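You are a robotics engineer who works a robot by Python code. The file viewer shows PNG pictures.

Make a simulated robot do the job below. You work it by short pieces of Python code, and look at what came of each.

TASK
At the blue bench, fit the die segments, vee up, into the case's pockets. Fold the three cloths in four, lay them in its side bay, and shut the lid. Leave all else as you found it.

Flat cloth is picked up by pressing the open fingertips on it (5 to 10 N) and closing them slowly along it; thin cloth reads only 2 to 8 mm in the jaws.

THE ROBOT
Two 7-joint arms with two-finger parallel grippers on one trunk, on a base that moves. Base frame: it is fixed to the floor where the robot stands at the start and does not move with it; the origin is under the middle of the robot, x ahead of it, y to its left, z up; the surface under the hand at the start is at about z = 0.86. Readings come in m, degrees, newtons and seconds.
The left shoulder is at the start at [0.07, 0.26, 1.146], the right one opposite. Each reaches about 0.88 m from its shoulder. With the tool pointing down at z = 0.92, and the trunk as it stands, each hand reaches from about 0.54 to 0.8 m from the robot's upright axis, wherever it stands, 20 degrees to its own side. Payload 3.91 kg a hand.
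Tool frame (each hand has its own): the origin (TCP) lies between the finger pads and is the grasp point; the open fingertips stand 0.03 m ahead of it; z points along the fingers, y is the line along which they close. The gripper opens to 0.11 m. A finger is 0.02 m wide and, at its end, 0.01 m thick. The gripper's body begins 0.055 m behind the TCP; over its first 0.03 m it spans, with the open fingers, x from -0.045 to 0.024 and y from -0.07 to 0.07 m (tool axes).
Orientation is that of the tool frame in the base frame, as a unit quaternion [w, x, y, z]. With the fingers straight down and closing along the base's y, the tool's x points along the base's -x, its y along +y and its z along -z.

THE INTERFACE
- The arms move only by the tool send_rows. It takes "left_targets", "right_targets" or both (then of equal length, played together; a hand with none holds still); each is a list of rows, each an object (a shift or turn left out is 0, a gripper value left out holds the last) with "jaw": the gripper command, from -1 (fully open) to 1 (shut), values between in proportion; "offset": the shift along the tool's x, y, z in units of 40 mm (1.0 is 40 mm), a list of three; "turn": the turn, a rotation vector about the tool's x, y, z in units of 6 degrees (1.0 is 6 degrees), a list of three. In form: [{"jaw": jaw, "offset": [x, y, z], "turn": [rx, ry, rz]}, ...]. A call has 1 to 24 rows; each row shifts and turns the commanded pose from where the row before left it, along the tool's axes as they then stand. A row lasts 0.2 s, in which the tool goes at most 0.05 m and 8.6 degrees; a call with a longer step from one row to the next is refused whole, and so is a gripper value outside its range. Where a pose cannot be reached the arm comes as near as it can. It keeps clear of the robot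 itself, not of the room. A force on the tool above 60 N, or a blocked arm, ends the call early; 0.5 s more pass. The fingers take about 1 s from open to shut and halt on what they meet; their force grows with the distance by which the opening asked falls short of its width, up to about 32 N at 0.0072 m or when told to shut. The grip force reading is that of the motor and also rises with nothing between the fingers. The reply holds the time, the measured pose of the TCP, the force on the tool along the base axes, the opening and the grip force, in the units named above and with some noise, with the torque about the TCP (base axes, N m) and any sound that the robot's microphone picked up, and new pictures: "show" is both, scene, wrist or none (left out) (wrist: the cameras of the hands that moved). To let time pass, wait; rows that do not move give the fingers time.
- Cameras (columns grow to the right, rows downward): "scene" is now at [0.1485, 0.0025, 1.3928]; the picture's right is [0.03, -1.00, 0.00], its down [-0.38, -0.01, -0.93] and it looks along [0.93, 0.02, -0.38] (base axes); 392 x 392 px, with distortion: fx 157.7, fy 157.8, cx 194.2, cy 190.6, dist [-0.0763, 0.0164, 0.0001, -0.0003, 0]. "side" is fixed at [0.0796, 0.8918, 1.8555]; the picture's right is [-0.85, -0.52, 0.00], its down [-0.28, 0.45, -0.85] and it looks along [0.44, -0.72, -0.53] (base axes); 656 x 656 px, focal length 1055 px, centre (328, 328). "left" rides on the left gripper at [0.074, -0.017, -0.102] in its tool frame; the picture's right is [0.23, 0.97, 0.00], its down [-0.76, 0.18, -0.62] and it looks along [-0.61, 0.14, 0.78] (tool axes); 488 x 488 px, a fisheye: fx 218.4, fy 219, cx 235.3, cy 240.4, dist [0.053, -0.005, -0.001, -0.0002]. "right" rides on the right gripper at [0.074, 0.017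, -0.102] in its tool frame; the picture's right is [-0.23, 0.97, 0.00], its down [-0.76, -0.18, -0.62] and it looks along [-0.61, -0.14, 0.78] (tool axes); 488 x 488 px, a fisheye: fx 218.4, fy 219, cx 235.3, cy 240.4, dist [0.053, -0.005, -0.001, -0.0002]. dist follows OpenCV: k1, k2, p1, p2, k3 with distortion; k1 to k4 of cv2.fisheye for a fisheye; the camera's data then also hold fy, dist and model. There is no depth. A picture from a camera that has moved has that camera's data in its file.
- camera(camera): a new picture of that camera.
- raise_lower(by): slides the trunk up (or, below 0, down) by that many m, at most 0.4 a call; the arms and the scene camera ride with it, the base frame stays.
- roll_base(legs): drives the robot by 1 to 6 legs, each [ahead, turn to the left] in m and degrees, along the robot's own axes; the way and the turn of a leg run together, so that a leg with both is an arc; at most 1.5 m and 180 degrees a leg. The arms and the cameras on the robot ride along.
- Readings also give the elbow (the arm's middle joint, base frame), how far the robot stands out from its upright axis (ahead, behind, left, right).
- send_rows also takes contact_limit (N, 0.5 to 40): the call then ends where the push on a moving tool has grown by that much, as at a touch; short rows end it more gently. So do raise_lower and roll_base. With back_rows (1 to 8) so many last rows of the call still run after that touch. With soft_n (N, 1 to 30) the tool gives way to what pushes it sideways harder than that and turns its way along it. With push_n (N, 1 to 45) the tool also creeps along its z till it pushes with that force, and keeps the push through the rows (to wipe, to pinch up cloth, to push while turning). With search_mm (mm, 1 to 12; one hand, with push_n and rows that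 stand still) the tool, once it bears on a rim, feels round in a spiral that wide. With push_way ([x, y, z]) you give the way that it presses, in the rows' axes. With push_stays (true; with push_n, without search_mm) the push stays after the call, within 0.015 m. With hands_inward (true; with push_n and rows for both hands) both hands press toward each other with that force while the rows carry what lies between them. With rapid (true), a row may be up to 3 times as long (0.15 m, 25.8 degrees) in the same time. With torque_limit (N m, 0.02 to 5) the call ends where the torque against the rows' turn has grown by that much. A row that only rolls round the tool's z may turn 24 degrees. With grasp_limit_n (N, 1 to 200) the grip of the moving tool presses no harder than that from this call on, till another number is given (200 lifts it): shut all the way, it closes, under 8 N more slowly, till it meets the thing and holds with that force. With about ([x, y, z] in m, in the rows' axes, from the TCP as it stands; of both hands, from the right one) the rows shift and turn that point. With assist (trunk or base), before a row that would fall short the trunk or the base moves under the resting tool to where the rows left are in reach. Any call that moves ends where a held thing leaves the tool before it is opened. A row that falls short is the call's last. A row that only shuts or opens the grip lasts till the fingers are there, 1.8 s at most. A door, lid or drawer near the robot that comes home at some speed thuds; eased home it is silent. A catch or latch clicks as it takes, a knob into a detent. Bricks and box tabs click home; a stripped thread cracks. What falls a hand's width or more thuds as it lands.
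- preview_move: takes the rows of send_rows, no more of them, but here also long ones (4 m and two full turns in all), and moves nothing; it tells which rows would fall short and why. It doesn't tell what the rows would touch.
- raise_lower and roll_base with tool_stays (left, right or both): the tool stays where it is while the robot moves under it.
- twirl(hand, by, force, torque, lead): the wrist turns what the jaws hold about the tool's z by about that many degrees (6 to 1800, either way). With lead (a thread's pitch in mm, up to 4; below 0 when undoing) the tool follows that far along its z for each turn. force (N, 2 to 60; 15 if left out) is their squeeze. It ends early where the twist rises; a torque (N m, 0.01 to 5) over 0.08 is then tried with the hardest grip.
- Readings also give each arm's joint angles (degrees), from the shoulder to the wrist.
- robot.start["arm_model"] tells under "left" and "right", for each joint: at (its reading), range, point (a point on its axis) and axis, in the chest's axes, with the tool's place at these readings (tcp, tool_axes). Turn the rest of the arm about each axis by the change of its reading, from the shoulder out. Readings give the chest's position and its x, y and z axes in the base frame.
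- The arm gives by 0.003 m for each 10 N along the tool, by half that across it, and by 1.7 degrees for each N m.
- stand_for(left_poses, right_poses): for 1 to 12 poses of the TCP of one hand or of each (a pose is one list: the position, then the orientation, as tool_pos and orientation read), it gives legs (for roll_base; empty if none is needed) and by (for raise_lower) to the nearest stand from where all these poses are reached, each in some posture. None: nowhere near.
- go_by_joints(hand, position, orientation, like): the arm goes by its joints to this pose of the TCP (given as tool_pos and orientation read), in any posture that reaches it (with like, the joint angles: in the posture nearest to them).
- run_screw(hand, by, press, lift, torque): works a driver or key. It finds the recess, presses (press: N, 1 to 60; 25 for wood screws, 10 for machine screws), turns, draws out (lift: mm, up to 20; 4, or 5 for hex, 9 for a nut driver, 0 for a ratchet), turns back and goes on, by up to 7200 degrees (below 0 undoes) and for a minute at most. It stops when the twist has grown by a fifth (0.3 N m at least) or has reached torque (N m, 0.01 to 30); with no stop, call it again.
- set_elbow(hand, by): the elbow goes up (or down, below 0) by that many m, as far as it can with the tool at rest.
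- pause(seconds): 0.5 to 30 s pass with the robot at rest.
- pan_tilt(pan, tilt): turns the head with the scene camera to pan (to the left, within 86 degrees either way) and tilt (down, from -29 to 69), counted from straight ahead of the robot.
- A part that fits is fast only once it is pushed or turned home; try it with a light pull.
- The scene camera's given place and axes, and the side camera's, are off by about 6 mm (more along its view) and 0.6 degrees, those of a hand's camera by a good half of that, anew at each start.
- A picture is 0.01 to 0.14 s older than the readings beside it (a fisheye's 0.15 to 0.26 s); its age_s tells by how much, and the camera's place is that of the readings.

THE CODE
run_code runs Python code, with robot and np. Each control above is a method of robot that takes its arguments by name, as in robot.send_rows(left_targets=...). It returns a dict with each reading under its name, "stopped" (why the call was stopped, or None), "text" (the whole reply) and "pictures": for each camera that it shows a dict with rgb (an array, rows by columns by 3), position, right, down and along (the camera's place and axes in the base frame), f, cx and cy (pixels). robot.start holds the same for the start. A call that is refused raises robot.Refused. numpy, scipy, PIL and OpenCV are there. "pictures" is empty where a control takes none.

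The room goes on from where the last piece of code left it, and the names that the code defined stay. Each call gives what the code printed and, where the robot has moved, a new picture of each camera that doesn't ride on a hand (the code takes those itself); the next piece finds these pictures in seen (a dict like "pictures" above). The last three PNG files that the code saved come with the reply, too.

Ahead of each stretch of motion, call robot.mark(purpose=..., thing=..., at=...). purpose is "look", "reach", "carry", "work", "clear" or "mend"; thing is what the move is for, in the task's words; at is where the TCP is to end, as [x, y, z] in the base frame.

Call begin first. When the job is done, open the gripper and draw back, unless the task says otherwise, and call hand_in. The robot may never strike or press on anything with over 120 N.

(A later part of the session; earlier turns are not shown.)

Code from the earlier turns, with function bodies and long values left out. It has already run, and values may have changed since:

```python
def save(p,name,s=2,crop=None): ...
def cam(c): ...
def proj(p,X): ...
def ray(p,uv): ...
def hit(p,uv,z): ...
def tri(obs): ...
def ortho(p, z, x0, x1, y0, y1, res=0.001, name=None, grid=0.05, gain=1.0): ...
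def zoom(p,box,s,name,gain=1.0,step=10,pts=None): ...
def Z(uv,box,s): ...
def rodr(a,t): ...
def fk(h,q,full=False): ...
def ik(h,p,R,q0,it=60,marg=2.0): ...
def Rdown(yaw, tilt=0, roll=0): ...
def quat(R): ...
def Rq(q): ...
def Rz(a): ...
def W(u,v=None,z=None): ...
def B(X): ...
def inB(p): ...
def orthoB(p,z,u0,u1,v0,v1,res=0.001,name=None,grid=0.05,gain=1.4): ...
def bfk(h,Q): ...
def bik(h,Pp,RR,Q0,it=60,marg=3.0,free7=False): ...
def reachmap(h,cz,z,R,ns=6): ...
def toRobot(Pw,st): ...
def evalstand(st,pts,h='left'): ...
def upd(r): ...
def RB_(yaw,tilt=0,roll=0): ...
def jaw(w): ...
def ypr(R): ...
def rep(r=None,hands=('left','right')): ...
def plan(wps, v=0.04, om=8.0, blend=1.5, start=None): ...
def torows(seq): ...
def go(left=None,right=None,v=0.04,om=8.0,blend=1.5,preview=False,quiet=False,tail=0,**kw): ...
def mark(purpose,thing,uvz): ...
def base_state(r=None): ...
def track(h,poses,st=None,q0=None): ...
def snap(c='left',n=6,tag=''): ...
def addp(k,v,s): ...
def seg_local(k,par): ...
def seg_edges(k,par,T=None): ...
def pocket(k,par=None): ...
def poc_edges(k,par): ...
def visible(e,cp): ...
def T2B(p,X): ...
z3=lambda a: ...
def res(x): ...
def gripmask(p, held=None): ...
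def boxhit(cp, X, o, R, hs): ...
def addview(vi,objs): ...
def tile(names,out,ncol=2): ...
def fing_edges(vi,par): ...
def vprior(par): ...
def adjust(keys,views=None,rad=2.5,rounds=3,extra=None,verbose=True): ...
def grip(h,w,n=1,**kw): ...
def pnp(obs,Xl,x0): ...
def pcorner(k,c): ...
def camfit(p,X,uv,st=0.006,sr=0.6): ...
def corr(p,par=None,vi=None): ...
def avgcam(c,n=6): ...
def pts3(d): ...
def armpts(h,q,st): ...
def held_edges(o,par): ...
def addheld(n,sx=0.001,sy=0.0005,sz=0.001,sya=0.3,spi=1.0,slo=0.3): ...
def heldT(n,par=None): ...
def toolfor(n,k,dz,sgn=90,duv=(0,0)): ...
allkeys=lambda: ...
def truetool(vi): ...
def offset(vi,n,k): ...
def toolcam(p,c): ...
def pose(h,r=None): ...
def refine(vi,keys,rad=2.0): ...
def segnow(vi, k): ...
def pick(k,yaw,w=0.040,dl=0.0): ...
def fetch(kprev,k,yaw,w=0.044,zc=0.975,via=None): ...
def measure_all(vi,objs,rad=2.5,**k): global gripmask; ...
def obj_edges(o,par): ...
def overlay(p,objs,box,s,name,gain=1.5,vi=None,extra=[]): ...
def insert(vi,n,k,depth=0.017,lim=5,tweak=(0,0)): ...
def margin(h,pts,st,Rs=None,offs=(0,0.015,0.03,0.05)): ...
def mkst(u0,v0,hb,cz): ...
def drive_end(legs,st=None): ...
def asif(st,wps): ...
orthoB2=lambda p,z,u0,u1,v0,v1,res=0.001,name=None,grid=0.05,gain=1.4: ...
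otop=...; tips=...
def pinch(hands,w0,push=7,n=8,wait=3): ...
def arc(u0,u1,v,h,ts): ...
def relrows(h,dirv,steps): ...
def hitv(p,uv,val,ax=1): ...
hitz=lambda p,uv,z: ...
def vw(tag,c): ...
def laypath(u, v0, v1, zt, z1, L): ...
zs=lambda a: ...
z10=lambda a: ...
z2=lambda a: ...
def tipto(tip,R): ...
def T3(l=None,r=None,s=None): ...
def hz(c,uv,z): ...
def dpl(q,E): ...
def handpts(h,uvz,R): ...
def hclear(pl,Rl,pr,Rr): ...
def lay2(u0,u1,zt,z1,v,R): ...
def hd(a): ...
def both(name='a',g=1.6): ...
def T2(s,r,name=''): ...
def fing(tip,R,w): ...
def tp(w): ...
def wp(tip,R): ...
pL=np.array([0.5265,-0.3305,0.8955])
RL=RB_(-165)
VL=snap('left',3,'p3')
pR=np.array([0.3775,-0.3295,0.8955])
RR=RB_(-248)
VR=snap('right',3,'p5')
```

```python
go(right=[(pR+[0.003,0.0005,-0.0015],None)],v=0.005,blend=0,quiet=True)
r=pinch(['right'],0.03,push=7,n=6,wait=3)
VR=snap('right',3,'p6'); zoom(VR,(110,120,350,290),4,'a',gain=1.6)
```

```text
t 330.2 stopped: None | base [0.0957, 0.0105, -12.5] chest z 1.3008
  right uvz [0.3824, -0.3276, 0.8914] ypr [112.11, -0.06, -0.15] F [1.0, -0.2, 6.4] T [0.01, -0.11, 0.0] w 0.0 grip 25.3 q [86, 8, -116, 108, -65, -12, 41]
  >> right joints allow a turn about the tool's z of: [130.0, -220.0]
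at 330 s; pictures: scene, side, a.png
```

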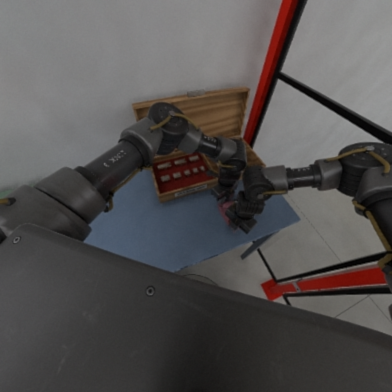

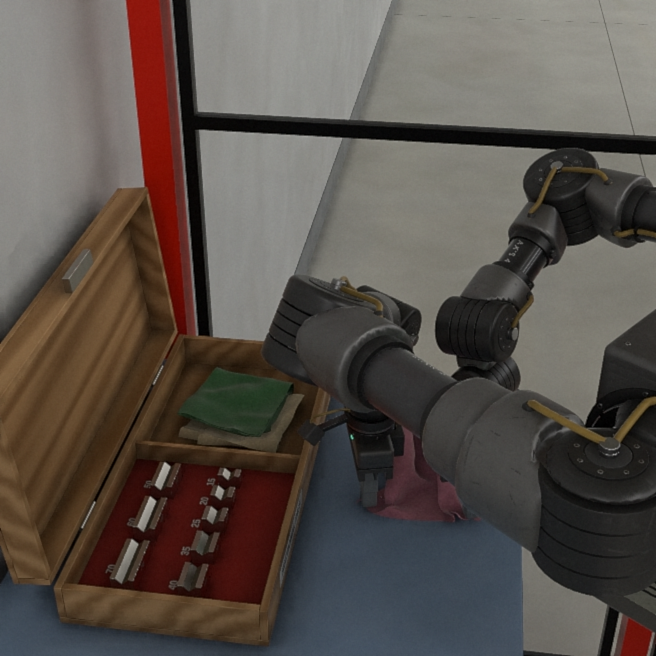

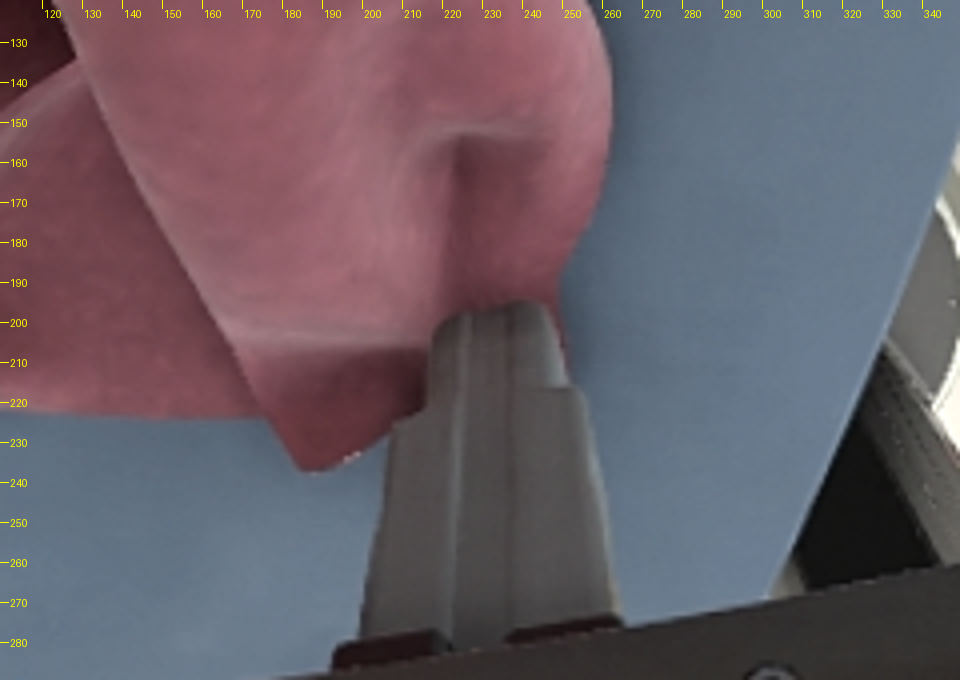

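```python
pr=B(pose('right')[0]); tgt=pr+0.216*hd(31); tgt[2]=0.915
Lw=[((0.528,-0.325,0.925),RB_(-155),None,0.015),((0.548,-0.27,0.935),RB_(-112)),(tgt,RB_(-75))]
print(tgt,[round(hclear(w[0],w[1],pr,RR),3) for w in Lw])
r=go(left=Lw,preview=True)
if 'every row' in r['text']:
    mark('work','pink cloth',tgt)
    go(left=Lw,v=0.02,om=8); rep(None,['right'])
    VR=snap('right',3,'p7'); VL=snap('left',3,'p7'); both()
```

```text
[ 0.56663051 -0.2173029   0.915     ] [np.float64(0.02), np.float64(0.027), np.float64(0.069)]
14 rows; every row is in reach
t 334.0 stopped: None | base [0.0957, 0.0105, -12.5] chest z 1.3022
  left uvz [0.5672, -0.2172, 0.9122] ypr [-75.37, 0.15, 0.2] F [-0.2, -0.7, -0.1] T [0.04, 0.06, -0.05] w 0.002 grip 32.3 q [85, 15, -108, 93, -71, -6, 128]
  >> left joints allow a turn about the tool's z of: [310.0, -40.0]
t 334.0 stopped: None | base [0.0957, 0.0105, -12.5] chest z 1.3022
  right uvz [0.3825, -0.3276, 0.8914] ypr [112.11, -0.11, -0.04] F [0.2, 0.0, 7.1] T [0.03, -0.08, -0.01] w 0.0 grip 25.1 q [85, 8, -116, 108, -65, -12, 41]
  >> left joints allow a turn about the tool's z of: [310.0, -40.0]
at 334 s; pictures: scene, side, a.png
```

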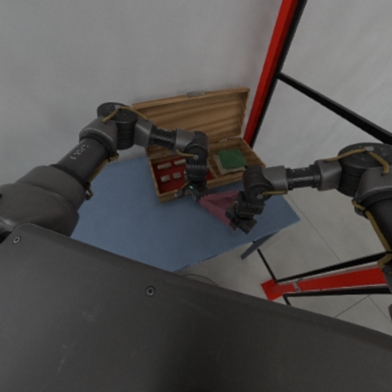

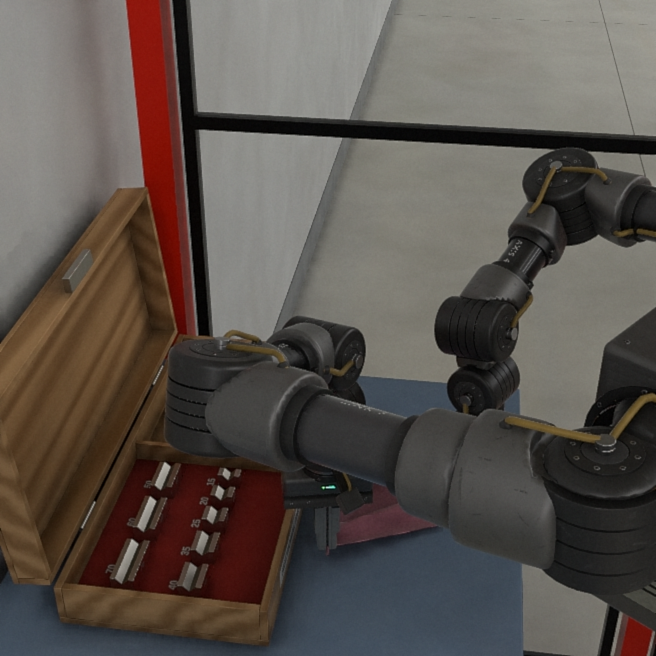

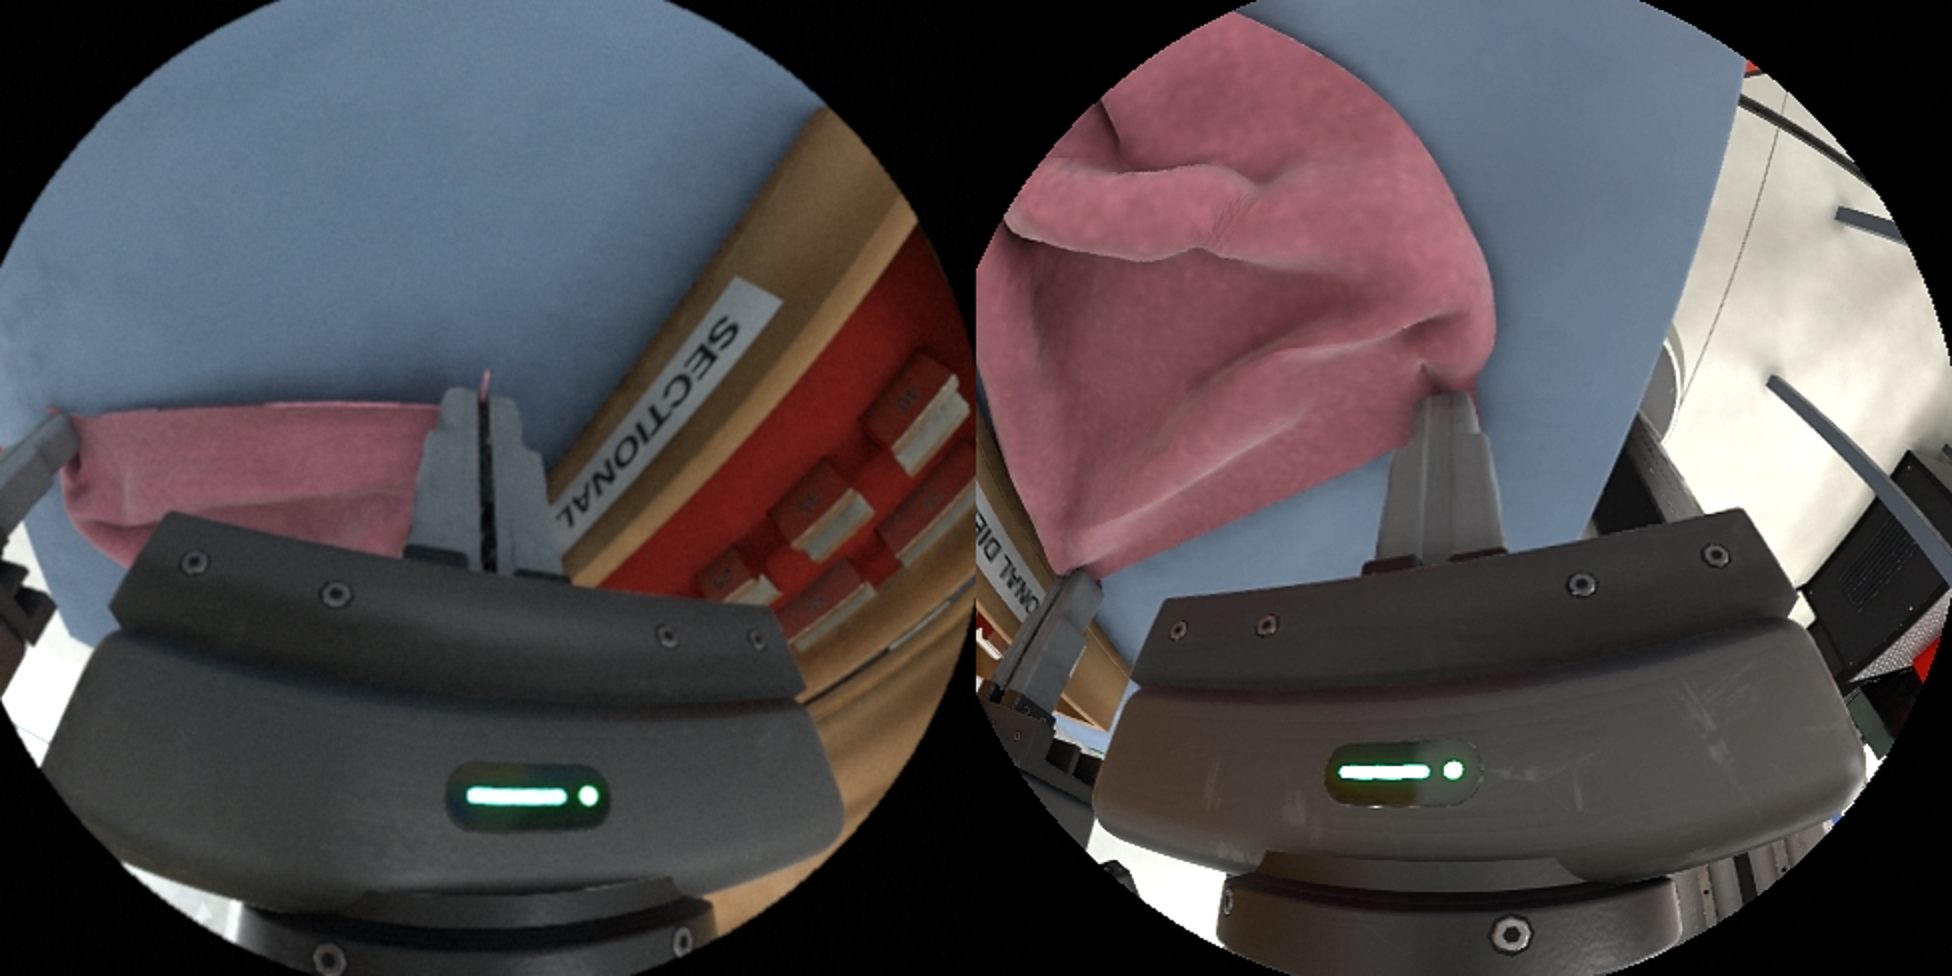

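```python
mark('mend','pink cloth',pr+0.024*hd(31))
pl=B(pose('left')[0]); RR=RB_(-239)
go(left=[(None,None),(pl-0.008*hd(31)+[0,0,-0.004],None)],right=[(pr+[0,0,0.012],None,None,0.012),(pr+0.022*hd(31)+[0,0,0.034],RR,0.046,0.009)])
VR=snap('right',4,'p8'); zoom(VR,(60,90,350,290),3,'t1',gain=1.6); otop(VR,0.864,(0.41,-0.33),0.07,'t2',res=0.0002,gain=1.8,polys=tips(VR)); tile(['t1','t2'],'a')
```

```text
t 335.9 stopped: None | base [0.0957, 0.0105, -12.5] chest z 1.3022
  left uvz [0.5605, -0.2215, 0.9076] ypr [-75.37, 0.0, 0.26] F [0.4, -0.4, -0.1] T [0.06, 0.05, -0.05] w 0.002 grip 32.2 q [84, 14, -108, 93, -71, -7, 129]
  right uvz [0.4013, -0.317, 0.9224] ypr [120.67, 0.62, -0.04] F [-0.2, -0.2, -0.3] T [0.03, -0.03, -0.01] w 0.0461 grip 0.1 q [89, 6, -114, 107, -67, -7, 34]
  >> left joints allow a turn about the tool's z of: [310.0, -40.0] | right joints allow a turn about the tool's z of: [140.0, -210.0]
at 336 s; pictures: scene, side, a.png
```

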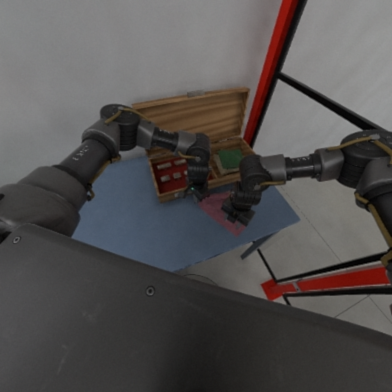

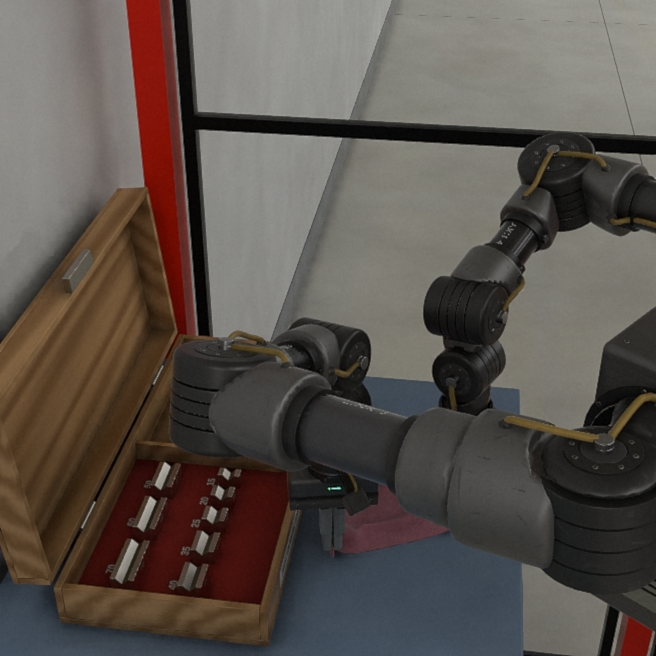

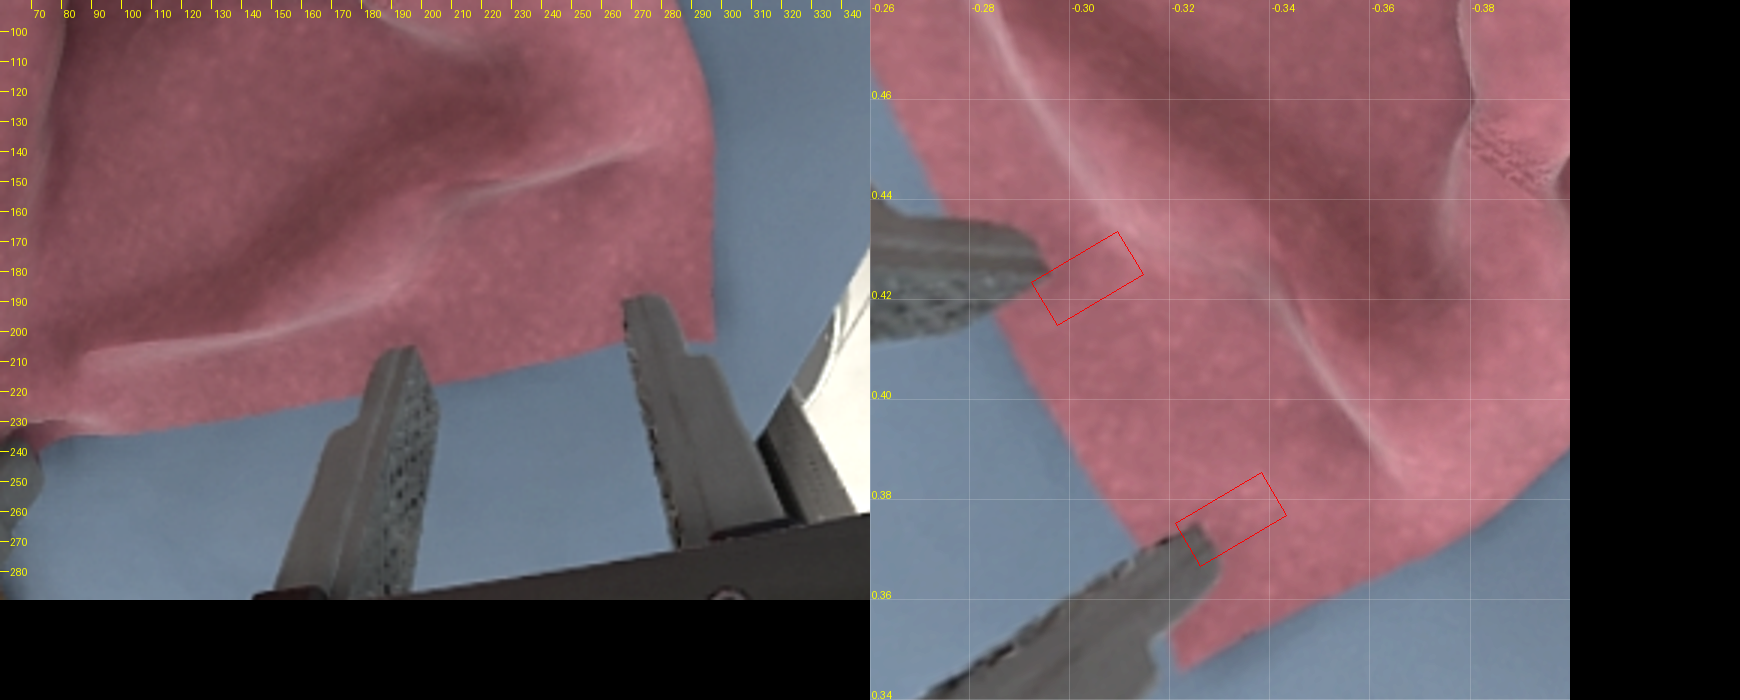

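```python
pR=np.array([0.3845,-0.3172,0.8925]); RR=RB_(-243); pl=B(pose('left')[0])
go(left=[(None,None),(None,None),(pl-0.014*hd(28),None,None,0.007)],right=[(pR+[0.001,0,0.014],RR,0.046,0.015),(pR,None,None,0.008),(None,None)])
r=pinch(['right'],0.046,push=7,n=8,wait=1)
VR=snap('right',3,'p9'); zoom(VR,(60,90,350,290),4,'a',gain=1.6)
```

```text
t 337.6 stopped: None | base [0.0957, 0.0105, -12.5] chest z 1.3022
  left uvz [0.5484, -0.2283, 0.9072] ypr [-75.37, 0.0, 0.26] F [0.6, -0.3, -0.2] T [0.05, 0.09, -0.05] w 0.002 grip 32.0 q [84, 12, -108, 93, -71, -7, 130]
  right uvz [0.3863, -0.3163, 0.8934] ypr [117.11, 0.07, 0.15] F [-0.2, -0.4, -0.1] T [0.05, -0.03, 0.0] w 0.0461 grip 0.1 q [85, 7, -116, 107, -66, -12, 37]
  >> left joints allow a turn about the tool's z of: [320.0, -40.0] | right joints allow a turn about the tool's z of: [130.0, -220.0]
t 341.5 stopped: None | base [0.0957, 0.0105, -12.5] chest z 1.3022
  right uvz [0.3861, -0.316, 0.8915] ypr [117.0, -0.35, -0.37] F [0.3, -1.0, 4.1] T [0.04, -0.07, -0.03] w 0.0024 grip 32.6 q [85, 7, -116, 108, -66, -13, 37]
  >> right joints allow a turn about the tool's z of: [140.0, -220.0]
at 342 s; pictures: scene, side, a.png
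```

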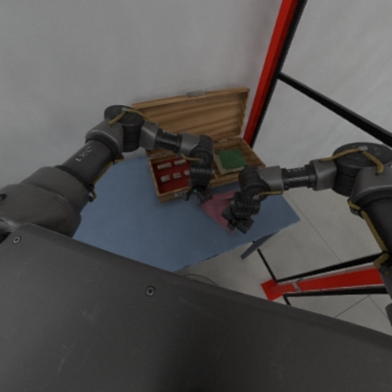

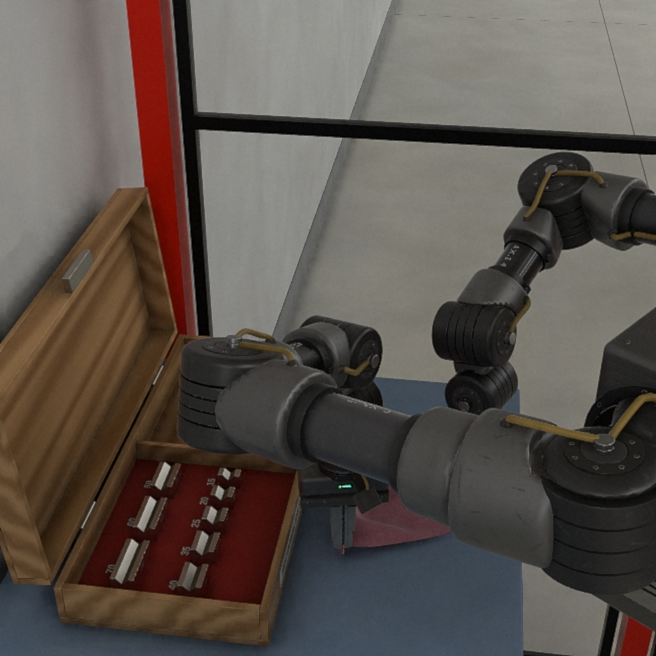

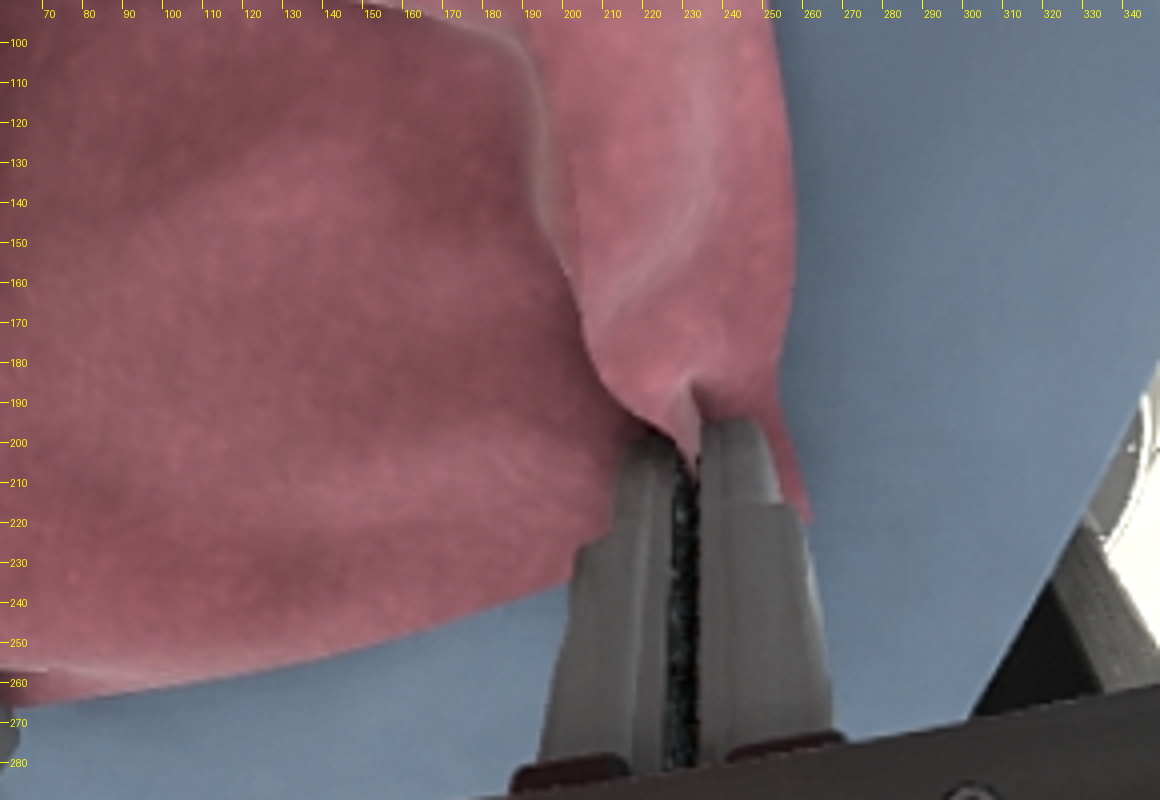

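```python
bs0=base_state(); b0=B([bs0[0],bs0[1],0]); st22=mkst(b0[0],b0[1],21,1.3)
La=asif(st22,[((0.465,0.268,1.22),RB_(-18))])[0]; Ra=asif(st22,[((0.465,0.078,1.22),RB_(-181))])[0]; print(La[0],Ra[0])
pl=B(pose('left')[0]); pr=B(pose('right')[0])
Lw=[(pl+[0,0,0.03],None,None,0.02),((pl+La[0])/2,None),La]; Rw=[(pr+[0,0,0.04],None,None,0.02),((pr+Ra[0])/2+[0,0,0.005],None),Ra]
r=go(left=Lw,right=Rw,preview=True)
if 'every row' in r['text']:
    mark('work','pink cloth',La[0])
    go(left=Lw,right=Rw,v=0.03)
    for i in range(3): robot.camera(camera='left')
    Sc=avgcam('scene',3); VR=snap('right',3,'p10'); VL=snap('left',3,'p10')
    both(); zoom(Sc,(150,110,310,290),6,'b',gain=1.9)
```

```text
[ 0.54434004 -0.17111983  1.2222    ] [ 0.38698979 -0.27761349  1.2222    ]
11 rows; every row is in reach
t 344.9 stopped: None | base [0.0957, 0.0105, -12.5] chest z 1.3011
  left uvz [0.5459, -0.1722, 1.2229] ypr [-73.94, -0.2, 0.16] F [0.4, -0.4, 0.0] T [0.04, 0.05, -0.04] w 0.0021 grip 32.4 q [130, 20, -110, 114, -70, 32, 144]
  right uvz [0.3895, -0.2782, 1.2207] ypr [122.95, 0.4, 0.25] F [-0.0, -0.3, -0.2] T [0.06, -0.01, -0.04] w 0.0024 grip 31.9 q [127, 8, -97, 117, -70, 32, 45]
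  >> left joints allow a turn about the tool's z of: [320.0, -30.0] | right joints allow a turn about the tool's z of: [120.0, -220.0]
at 349 s; pictures: scene, side, a.png, b.png
```

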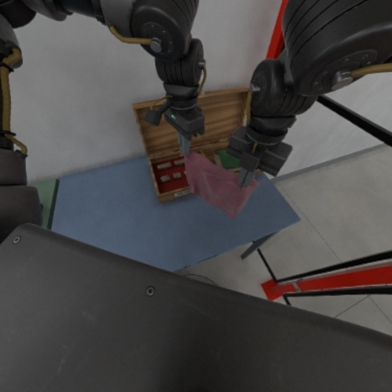

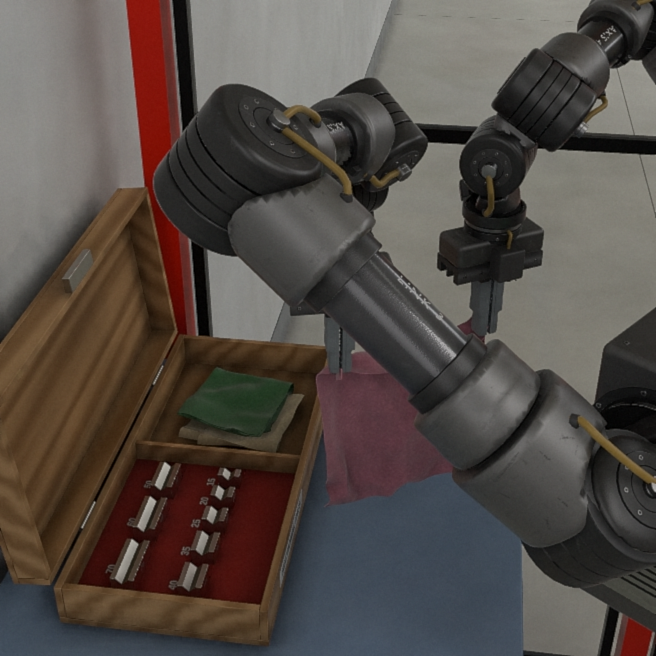

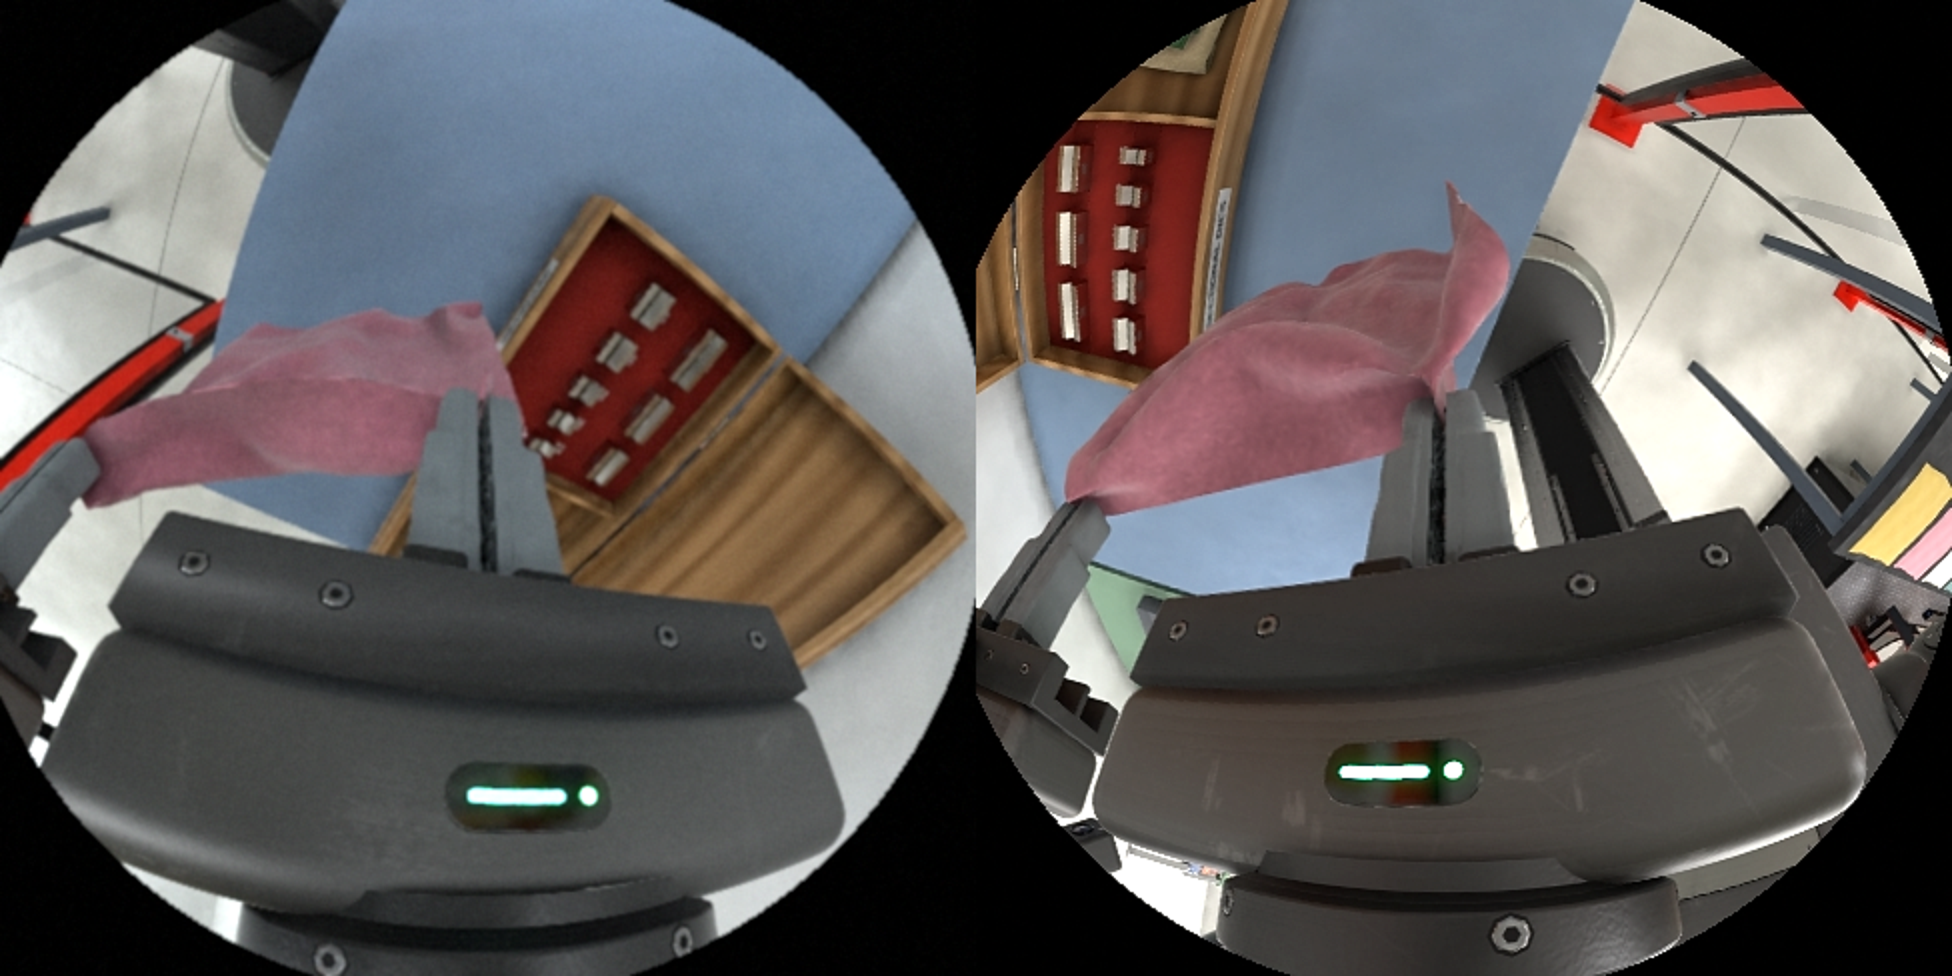

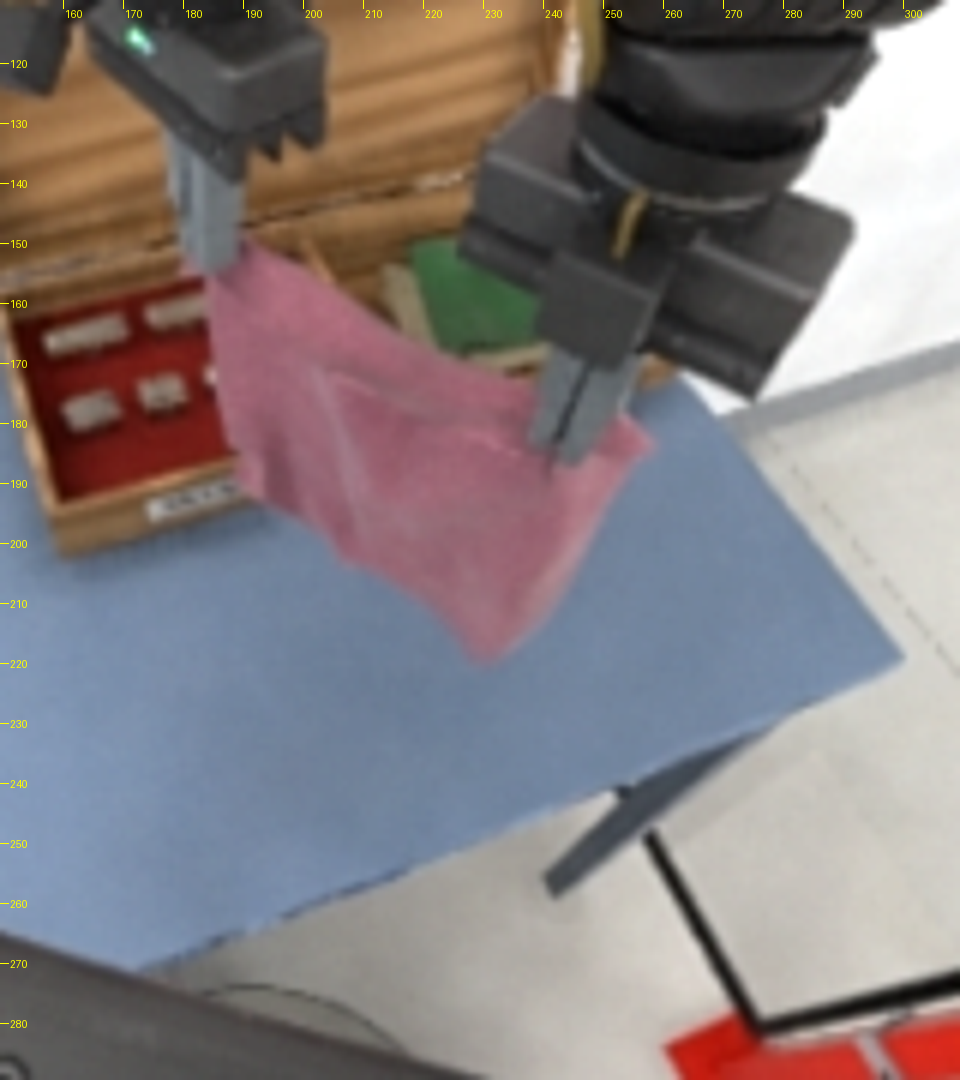

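```python
Sc=avgcam('scene',6); VR=snap('right',6,'p11'); VL=snap('left',6,'p11')
cl,cr,csn=corr(VL),corr(VR),corr(Sc)
print(tri([(cr,(236,91)),(csn,(257.5,183))]))
print(tri([(cr,(236,91)),(csn,(230,219))]))
for z in (0.92,0.95,1.0,1.05,1.1,1.15,1.19):
    X=hz(cr,(236,91),z); print(z,X.round(3),proj(csn,X).round(0),proj(cl,X).round(0))
zoom(VR,(150,80,290,240),6,'a',gain=1.7); zoom(VL,(20,140,270,270),6,'b',gain=1.8); zoom(Sc,(210,160,275,228),14,'c',gain=1.9)
```

```text
(array([ 0.40848783, -0.35088475,  1.13259277]), [array([ 4.3, -1.3]), array([-1.1, -0.5])])
(array([ 0.41662268, -0.33850411,  0.85935291]), [array([-6.4,  2.7]), array([2.9, 1.3])])
0.92 [ 0.408 -0.348  0.92 ] [239. 215.] [136. 178.]
0.95 [ 0.408 -0.348  0.95 ] [241. 212.] [130. 184.]
1.0 [ 0.409 -0.348  1.   ] [244. 205.] [120. 197.]
1.05 [ 0.41  -0.348  1.05 ] [248. 197.] [108. 212.]
1.1 [ 0.411 -0.349  1.1  ] [252. 189.] [ 93. 231.]
1.15 [ 0.412 -0.349  1.15 ] [257. 178.] [ 76. 255.]
1.19 [ 0.412 -0.349  1.19 ] [262. 168.] [ 61. 278.]
at 349 s; pictures: a.png, b.png, c.png
```

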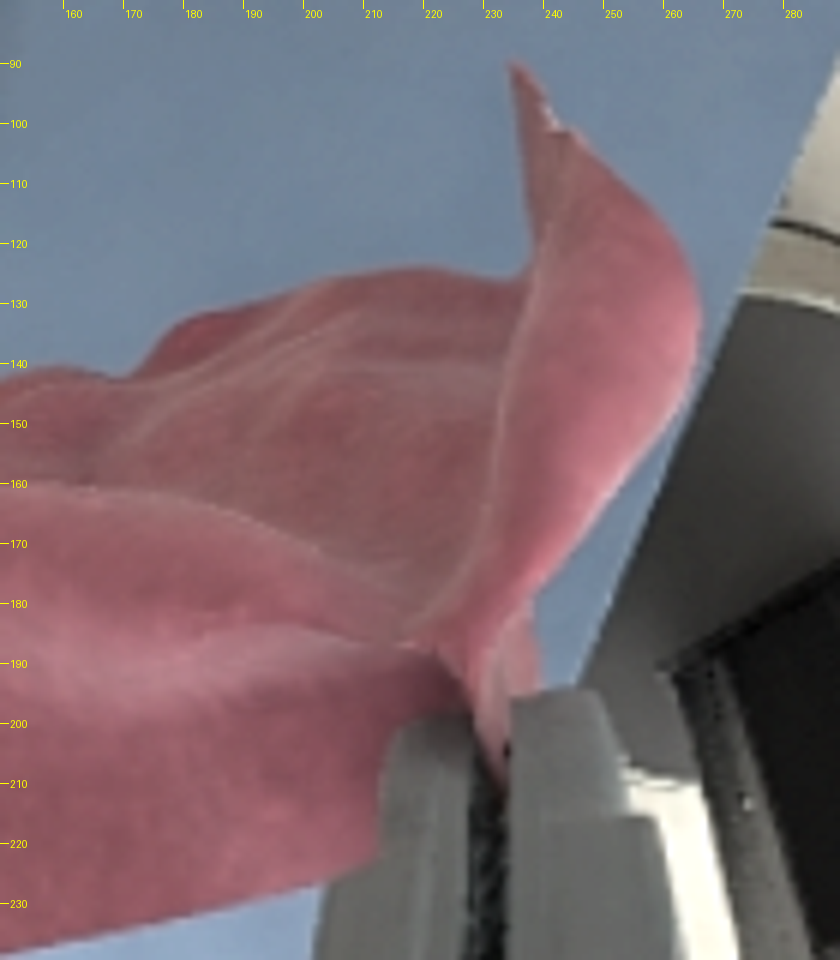

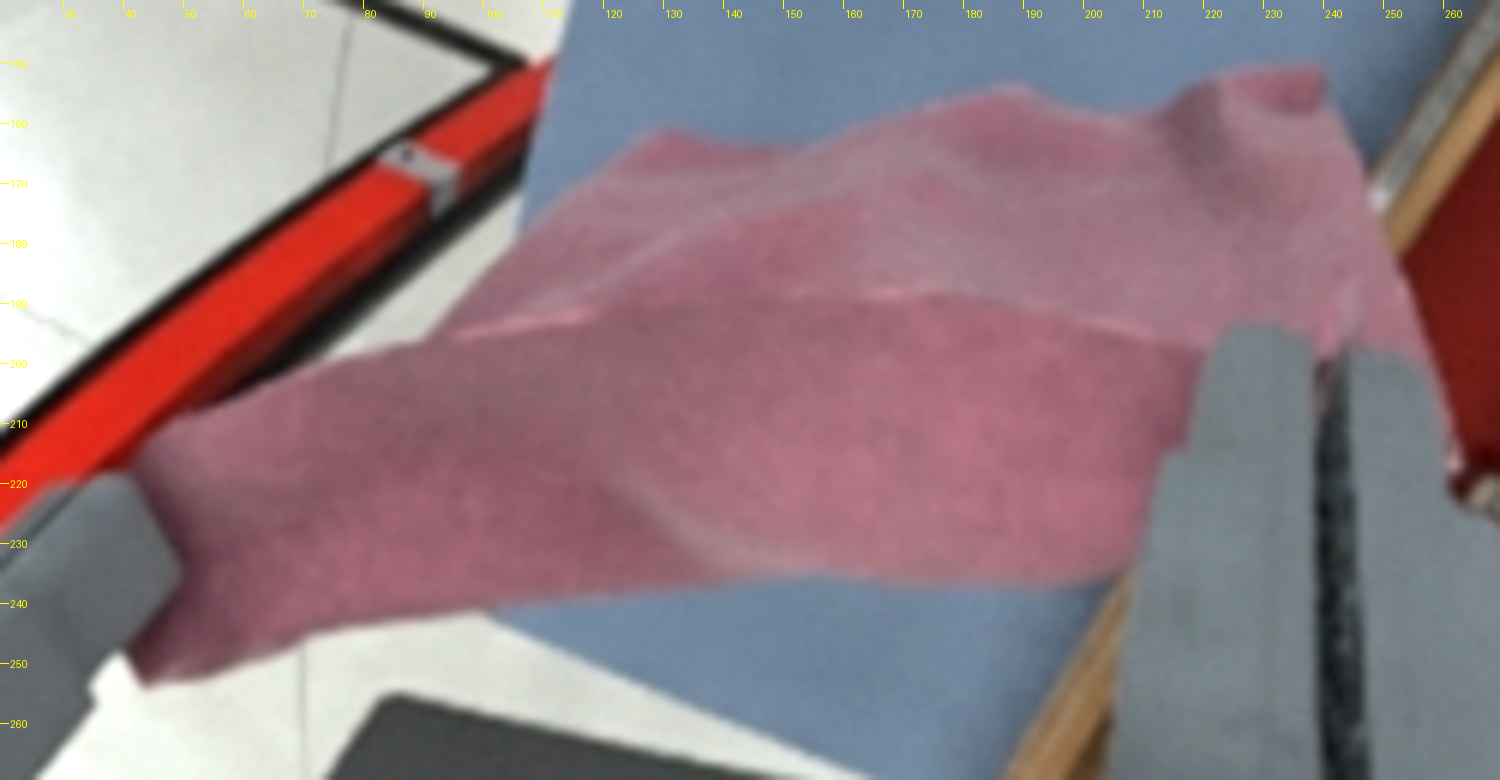

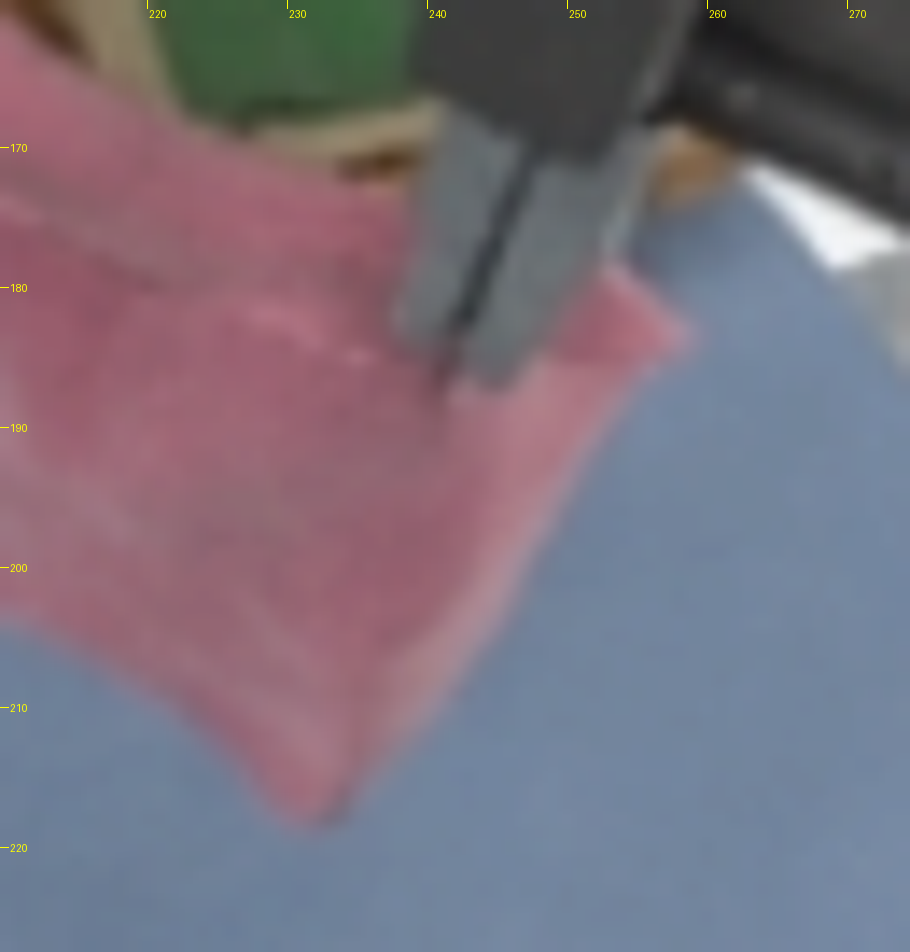

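```python
mark('carry','pink cloth',(0.65,0.27,1.2))
r=upd(robot.roll_base(legs=[[0,round(st22[2]-base_state()[2],1)]])); rep(r)
Lw=[((0.65,0.272,1.2),RB_(-14))]; Rw=[((0.65,0.076,1.2),RB_(-215))]
r=go(left=Lw,right=Rw,preview=True)
if 'every row' in r['text']:
    go(left=Lw,right=Rw,v=0.03)
    for i in range(3): robot.camera(camera='left')
    Sc=avgcam('scene',3); VR=snap('right',3,'p12'); VL=snap('left',3,'p12')
    both(); zoom(Sc,(190,110,300,210),9,'b',gain=1.9)
```

```text
t 351.8 stopped: None | base [0.0942, 0.0144, 44.2] chest z 1.3011
  left uvz [0.4646, 0.2701, 1.2234] ypr [-17.11, -0.33, 0.25] F [0.2, -0.4, -0.4] T [0.05, 0.02, -0.05] w 0.002 grip 32.3 q [130, 20, -110, 114, -70, 32, 144]
  right uvz [0.4656, 0.0815, 1.2205] ypr [179.76, 0.38, 0.16] F [-0.1, -0.4, -0.2] T [0.06, -0.0, -0.04] w 0.0024 grip 32.0 q [127, 8, -97, 117, -70, 32, 45]
7 rows; every row is in reach
t 356.6 stopped: None | base [0.0941, 0.0144, 44.2] chest z 1.3011
  left uvz [0.6505, 0.2726, 1.2001] ypr [-14.24, 0.12, 0.11] F [0.4, -2.1, -0.7] T [-0.06, 0.06, -0.07] w 0.002 grip 32.0 q [120, -6, -129, 56, -72, 47, 114]
  right uvz [0.6501, 0.0776, 1.2012] ypr [145.1, 0.18, -0.56] F [0.2, 2.2, 0.2] T [0.12, 0.02, 0.06] w 0.0024 grip 32.4 q [123, 9, -115, 86, -73, 33, 41]
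  >> left joints allow a turn about the tool's z of: [300.0, -60.0] | right joints allow a turn about the tool's z of: [130.0, -230.0]
at 362 s; pictures: scene, side, a.png, b.png
```

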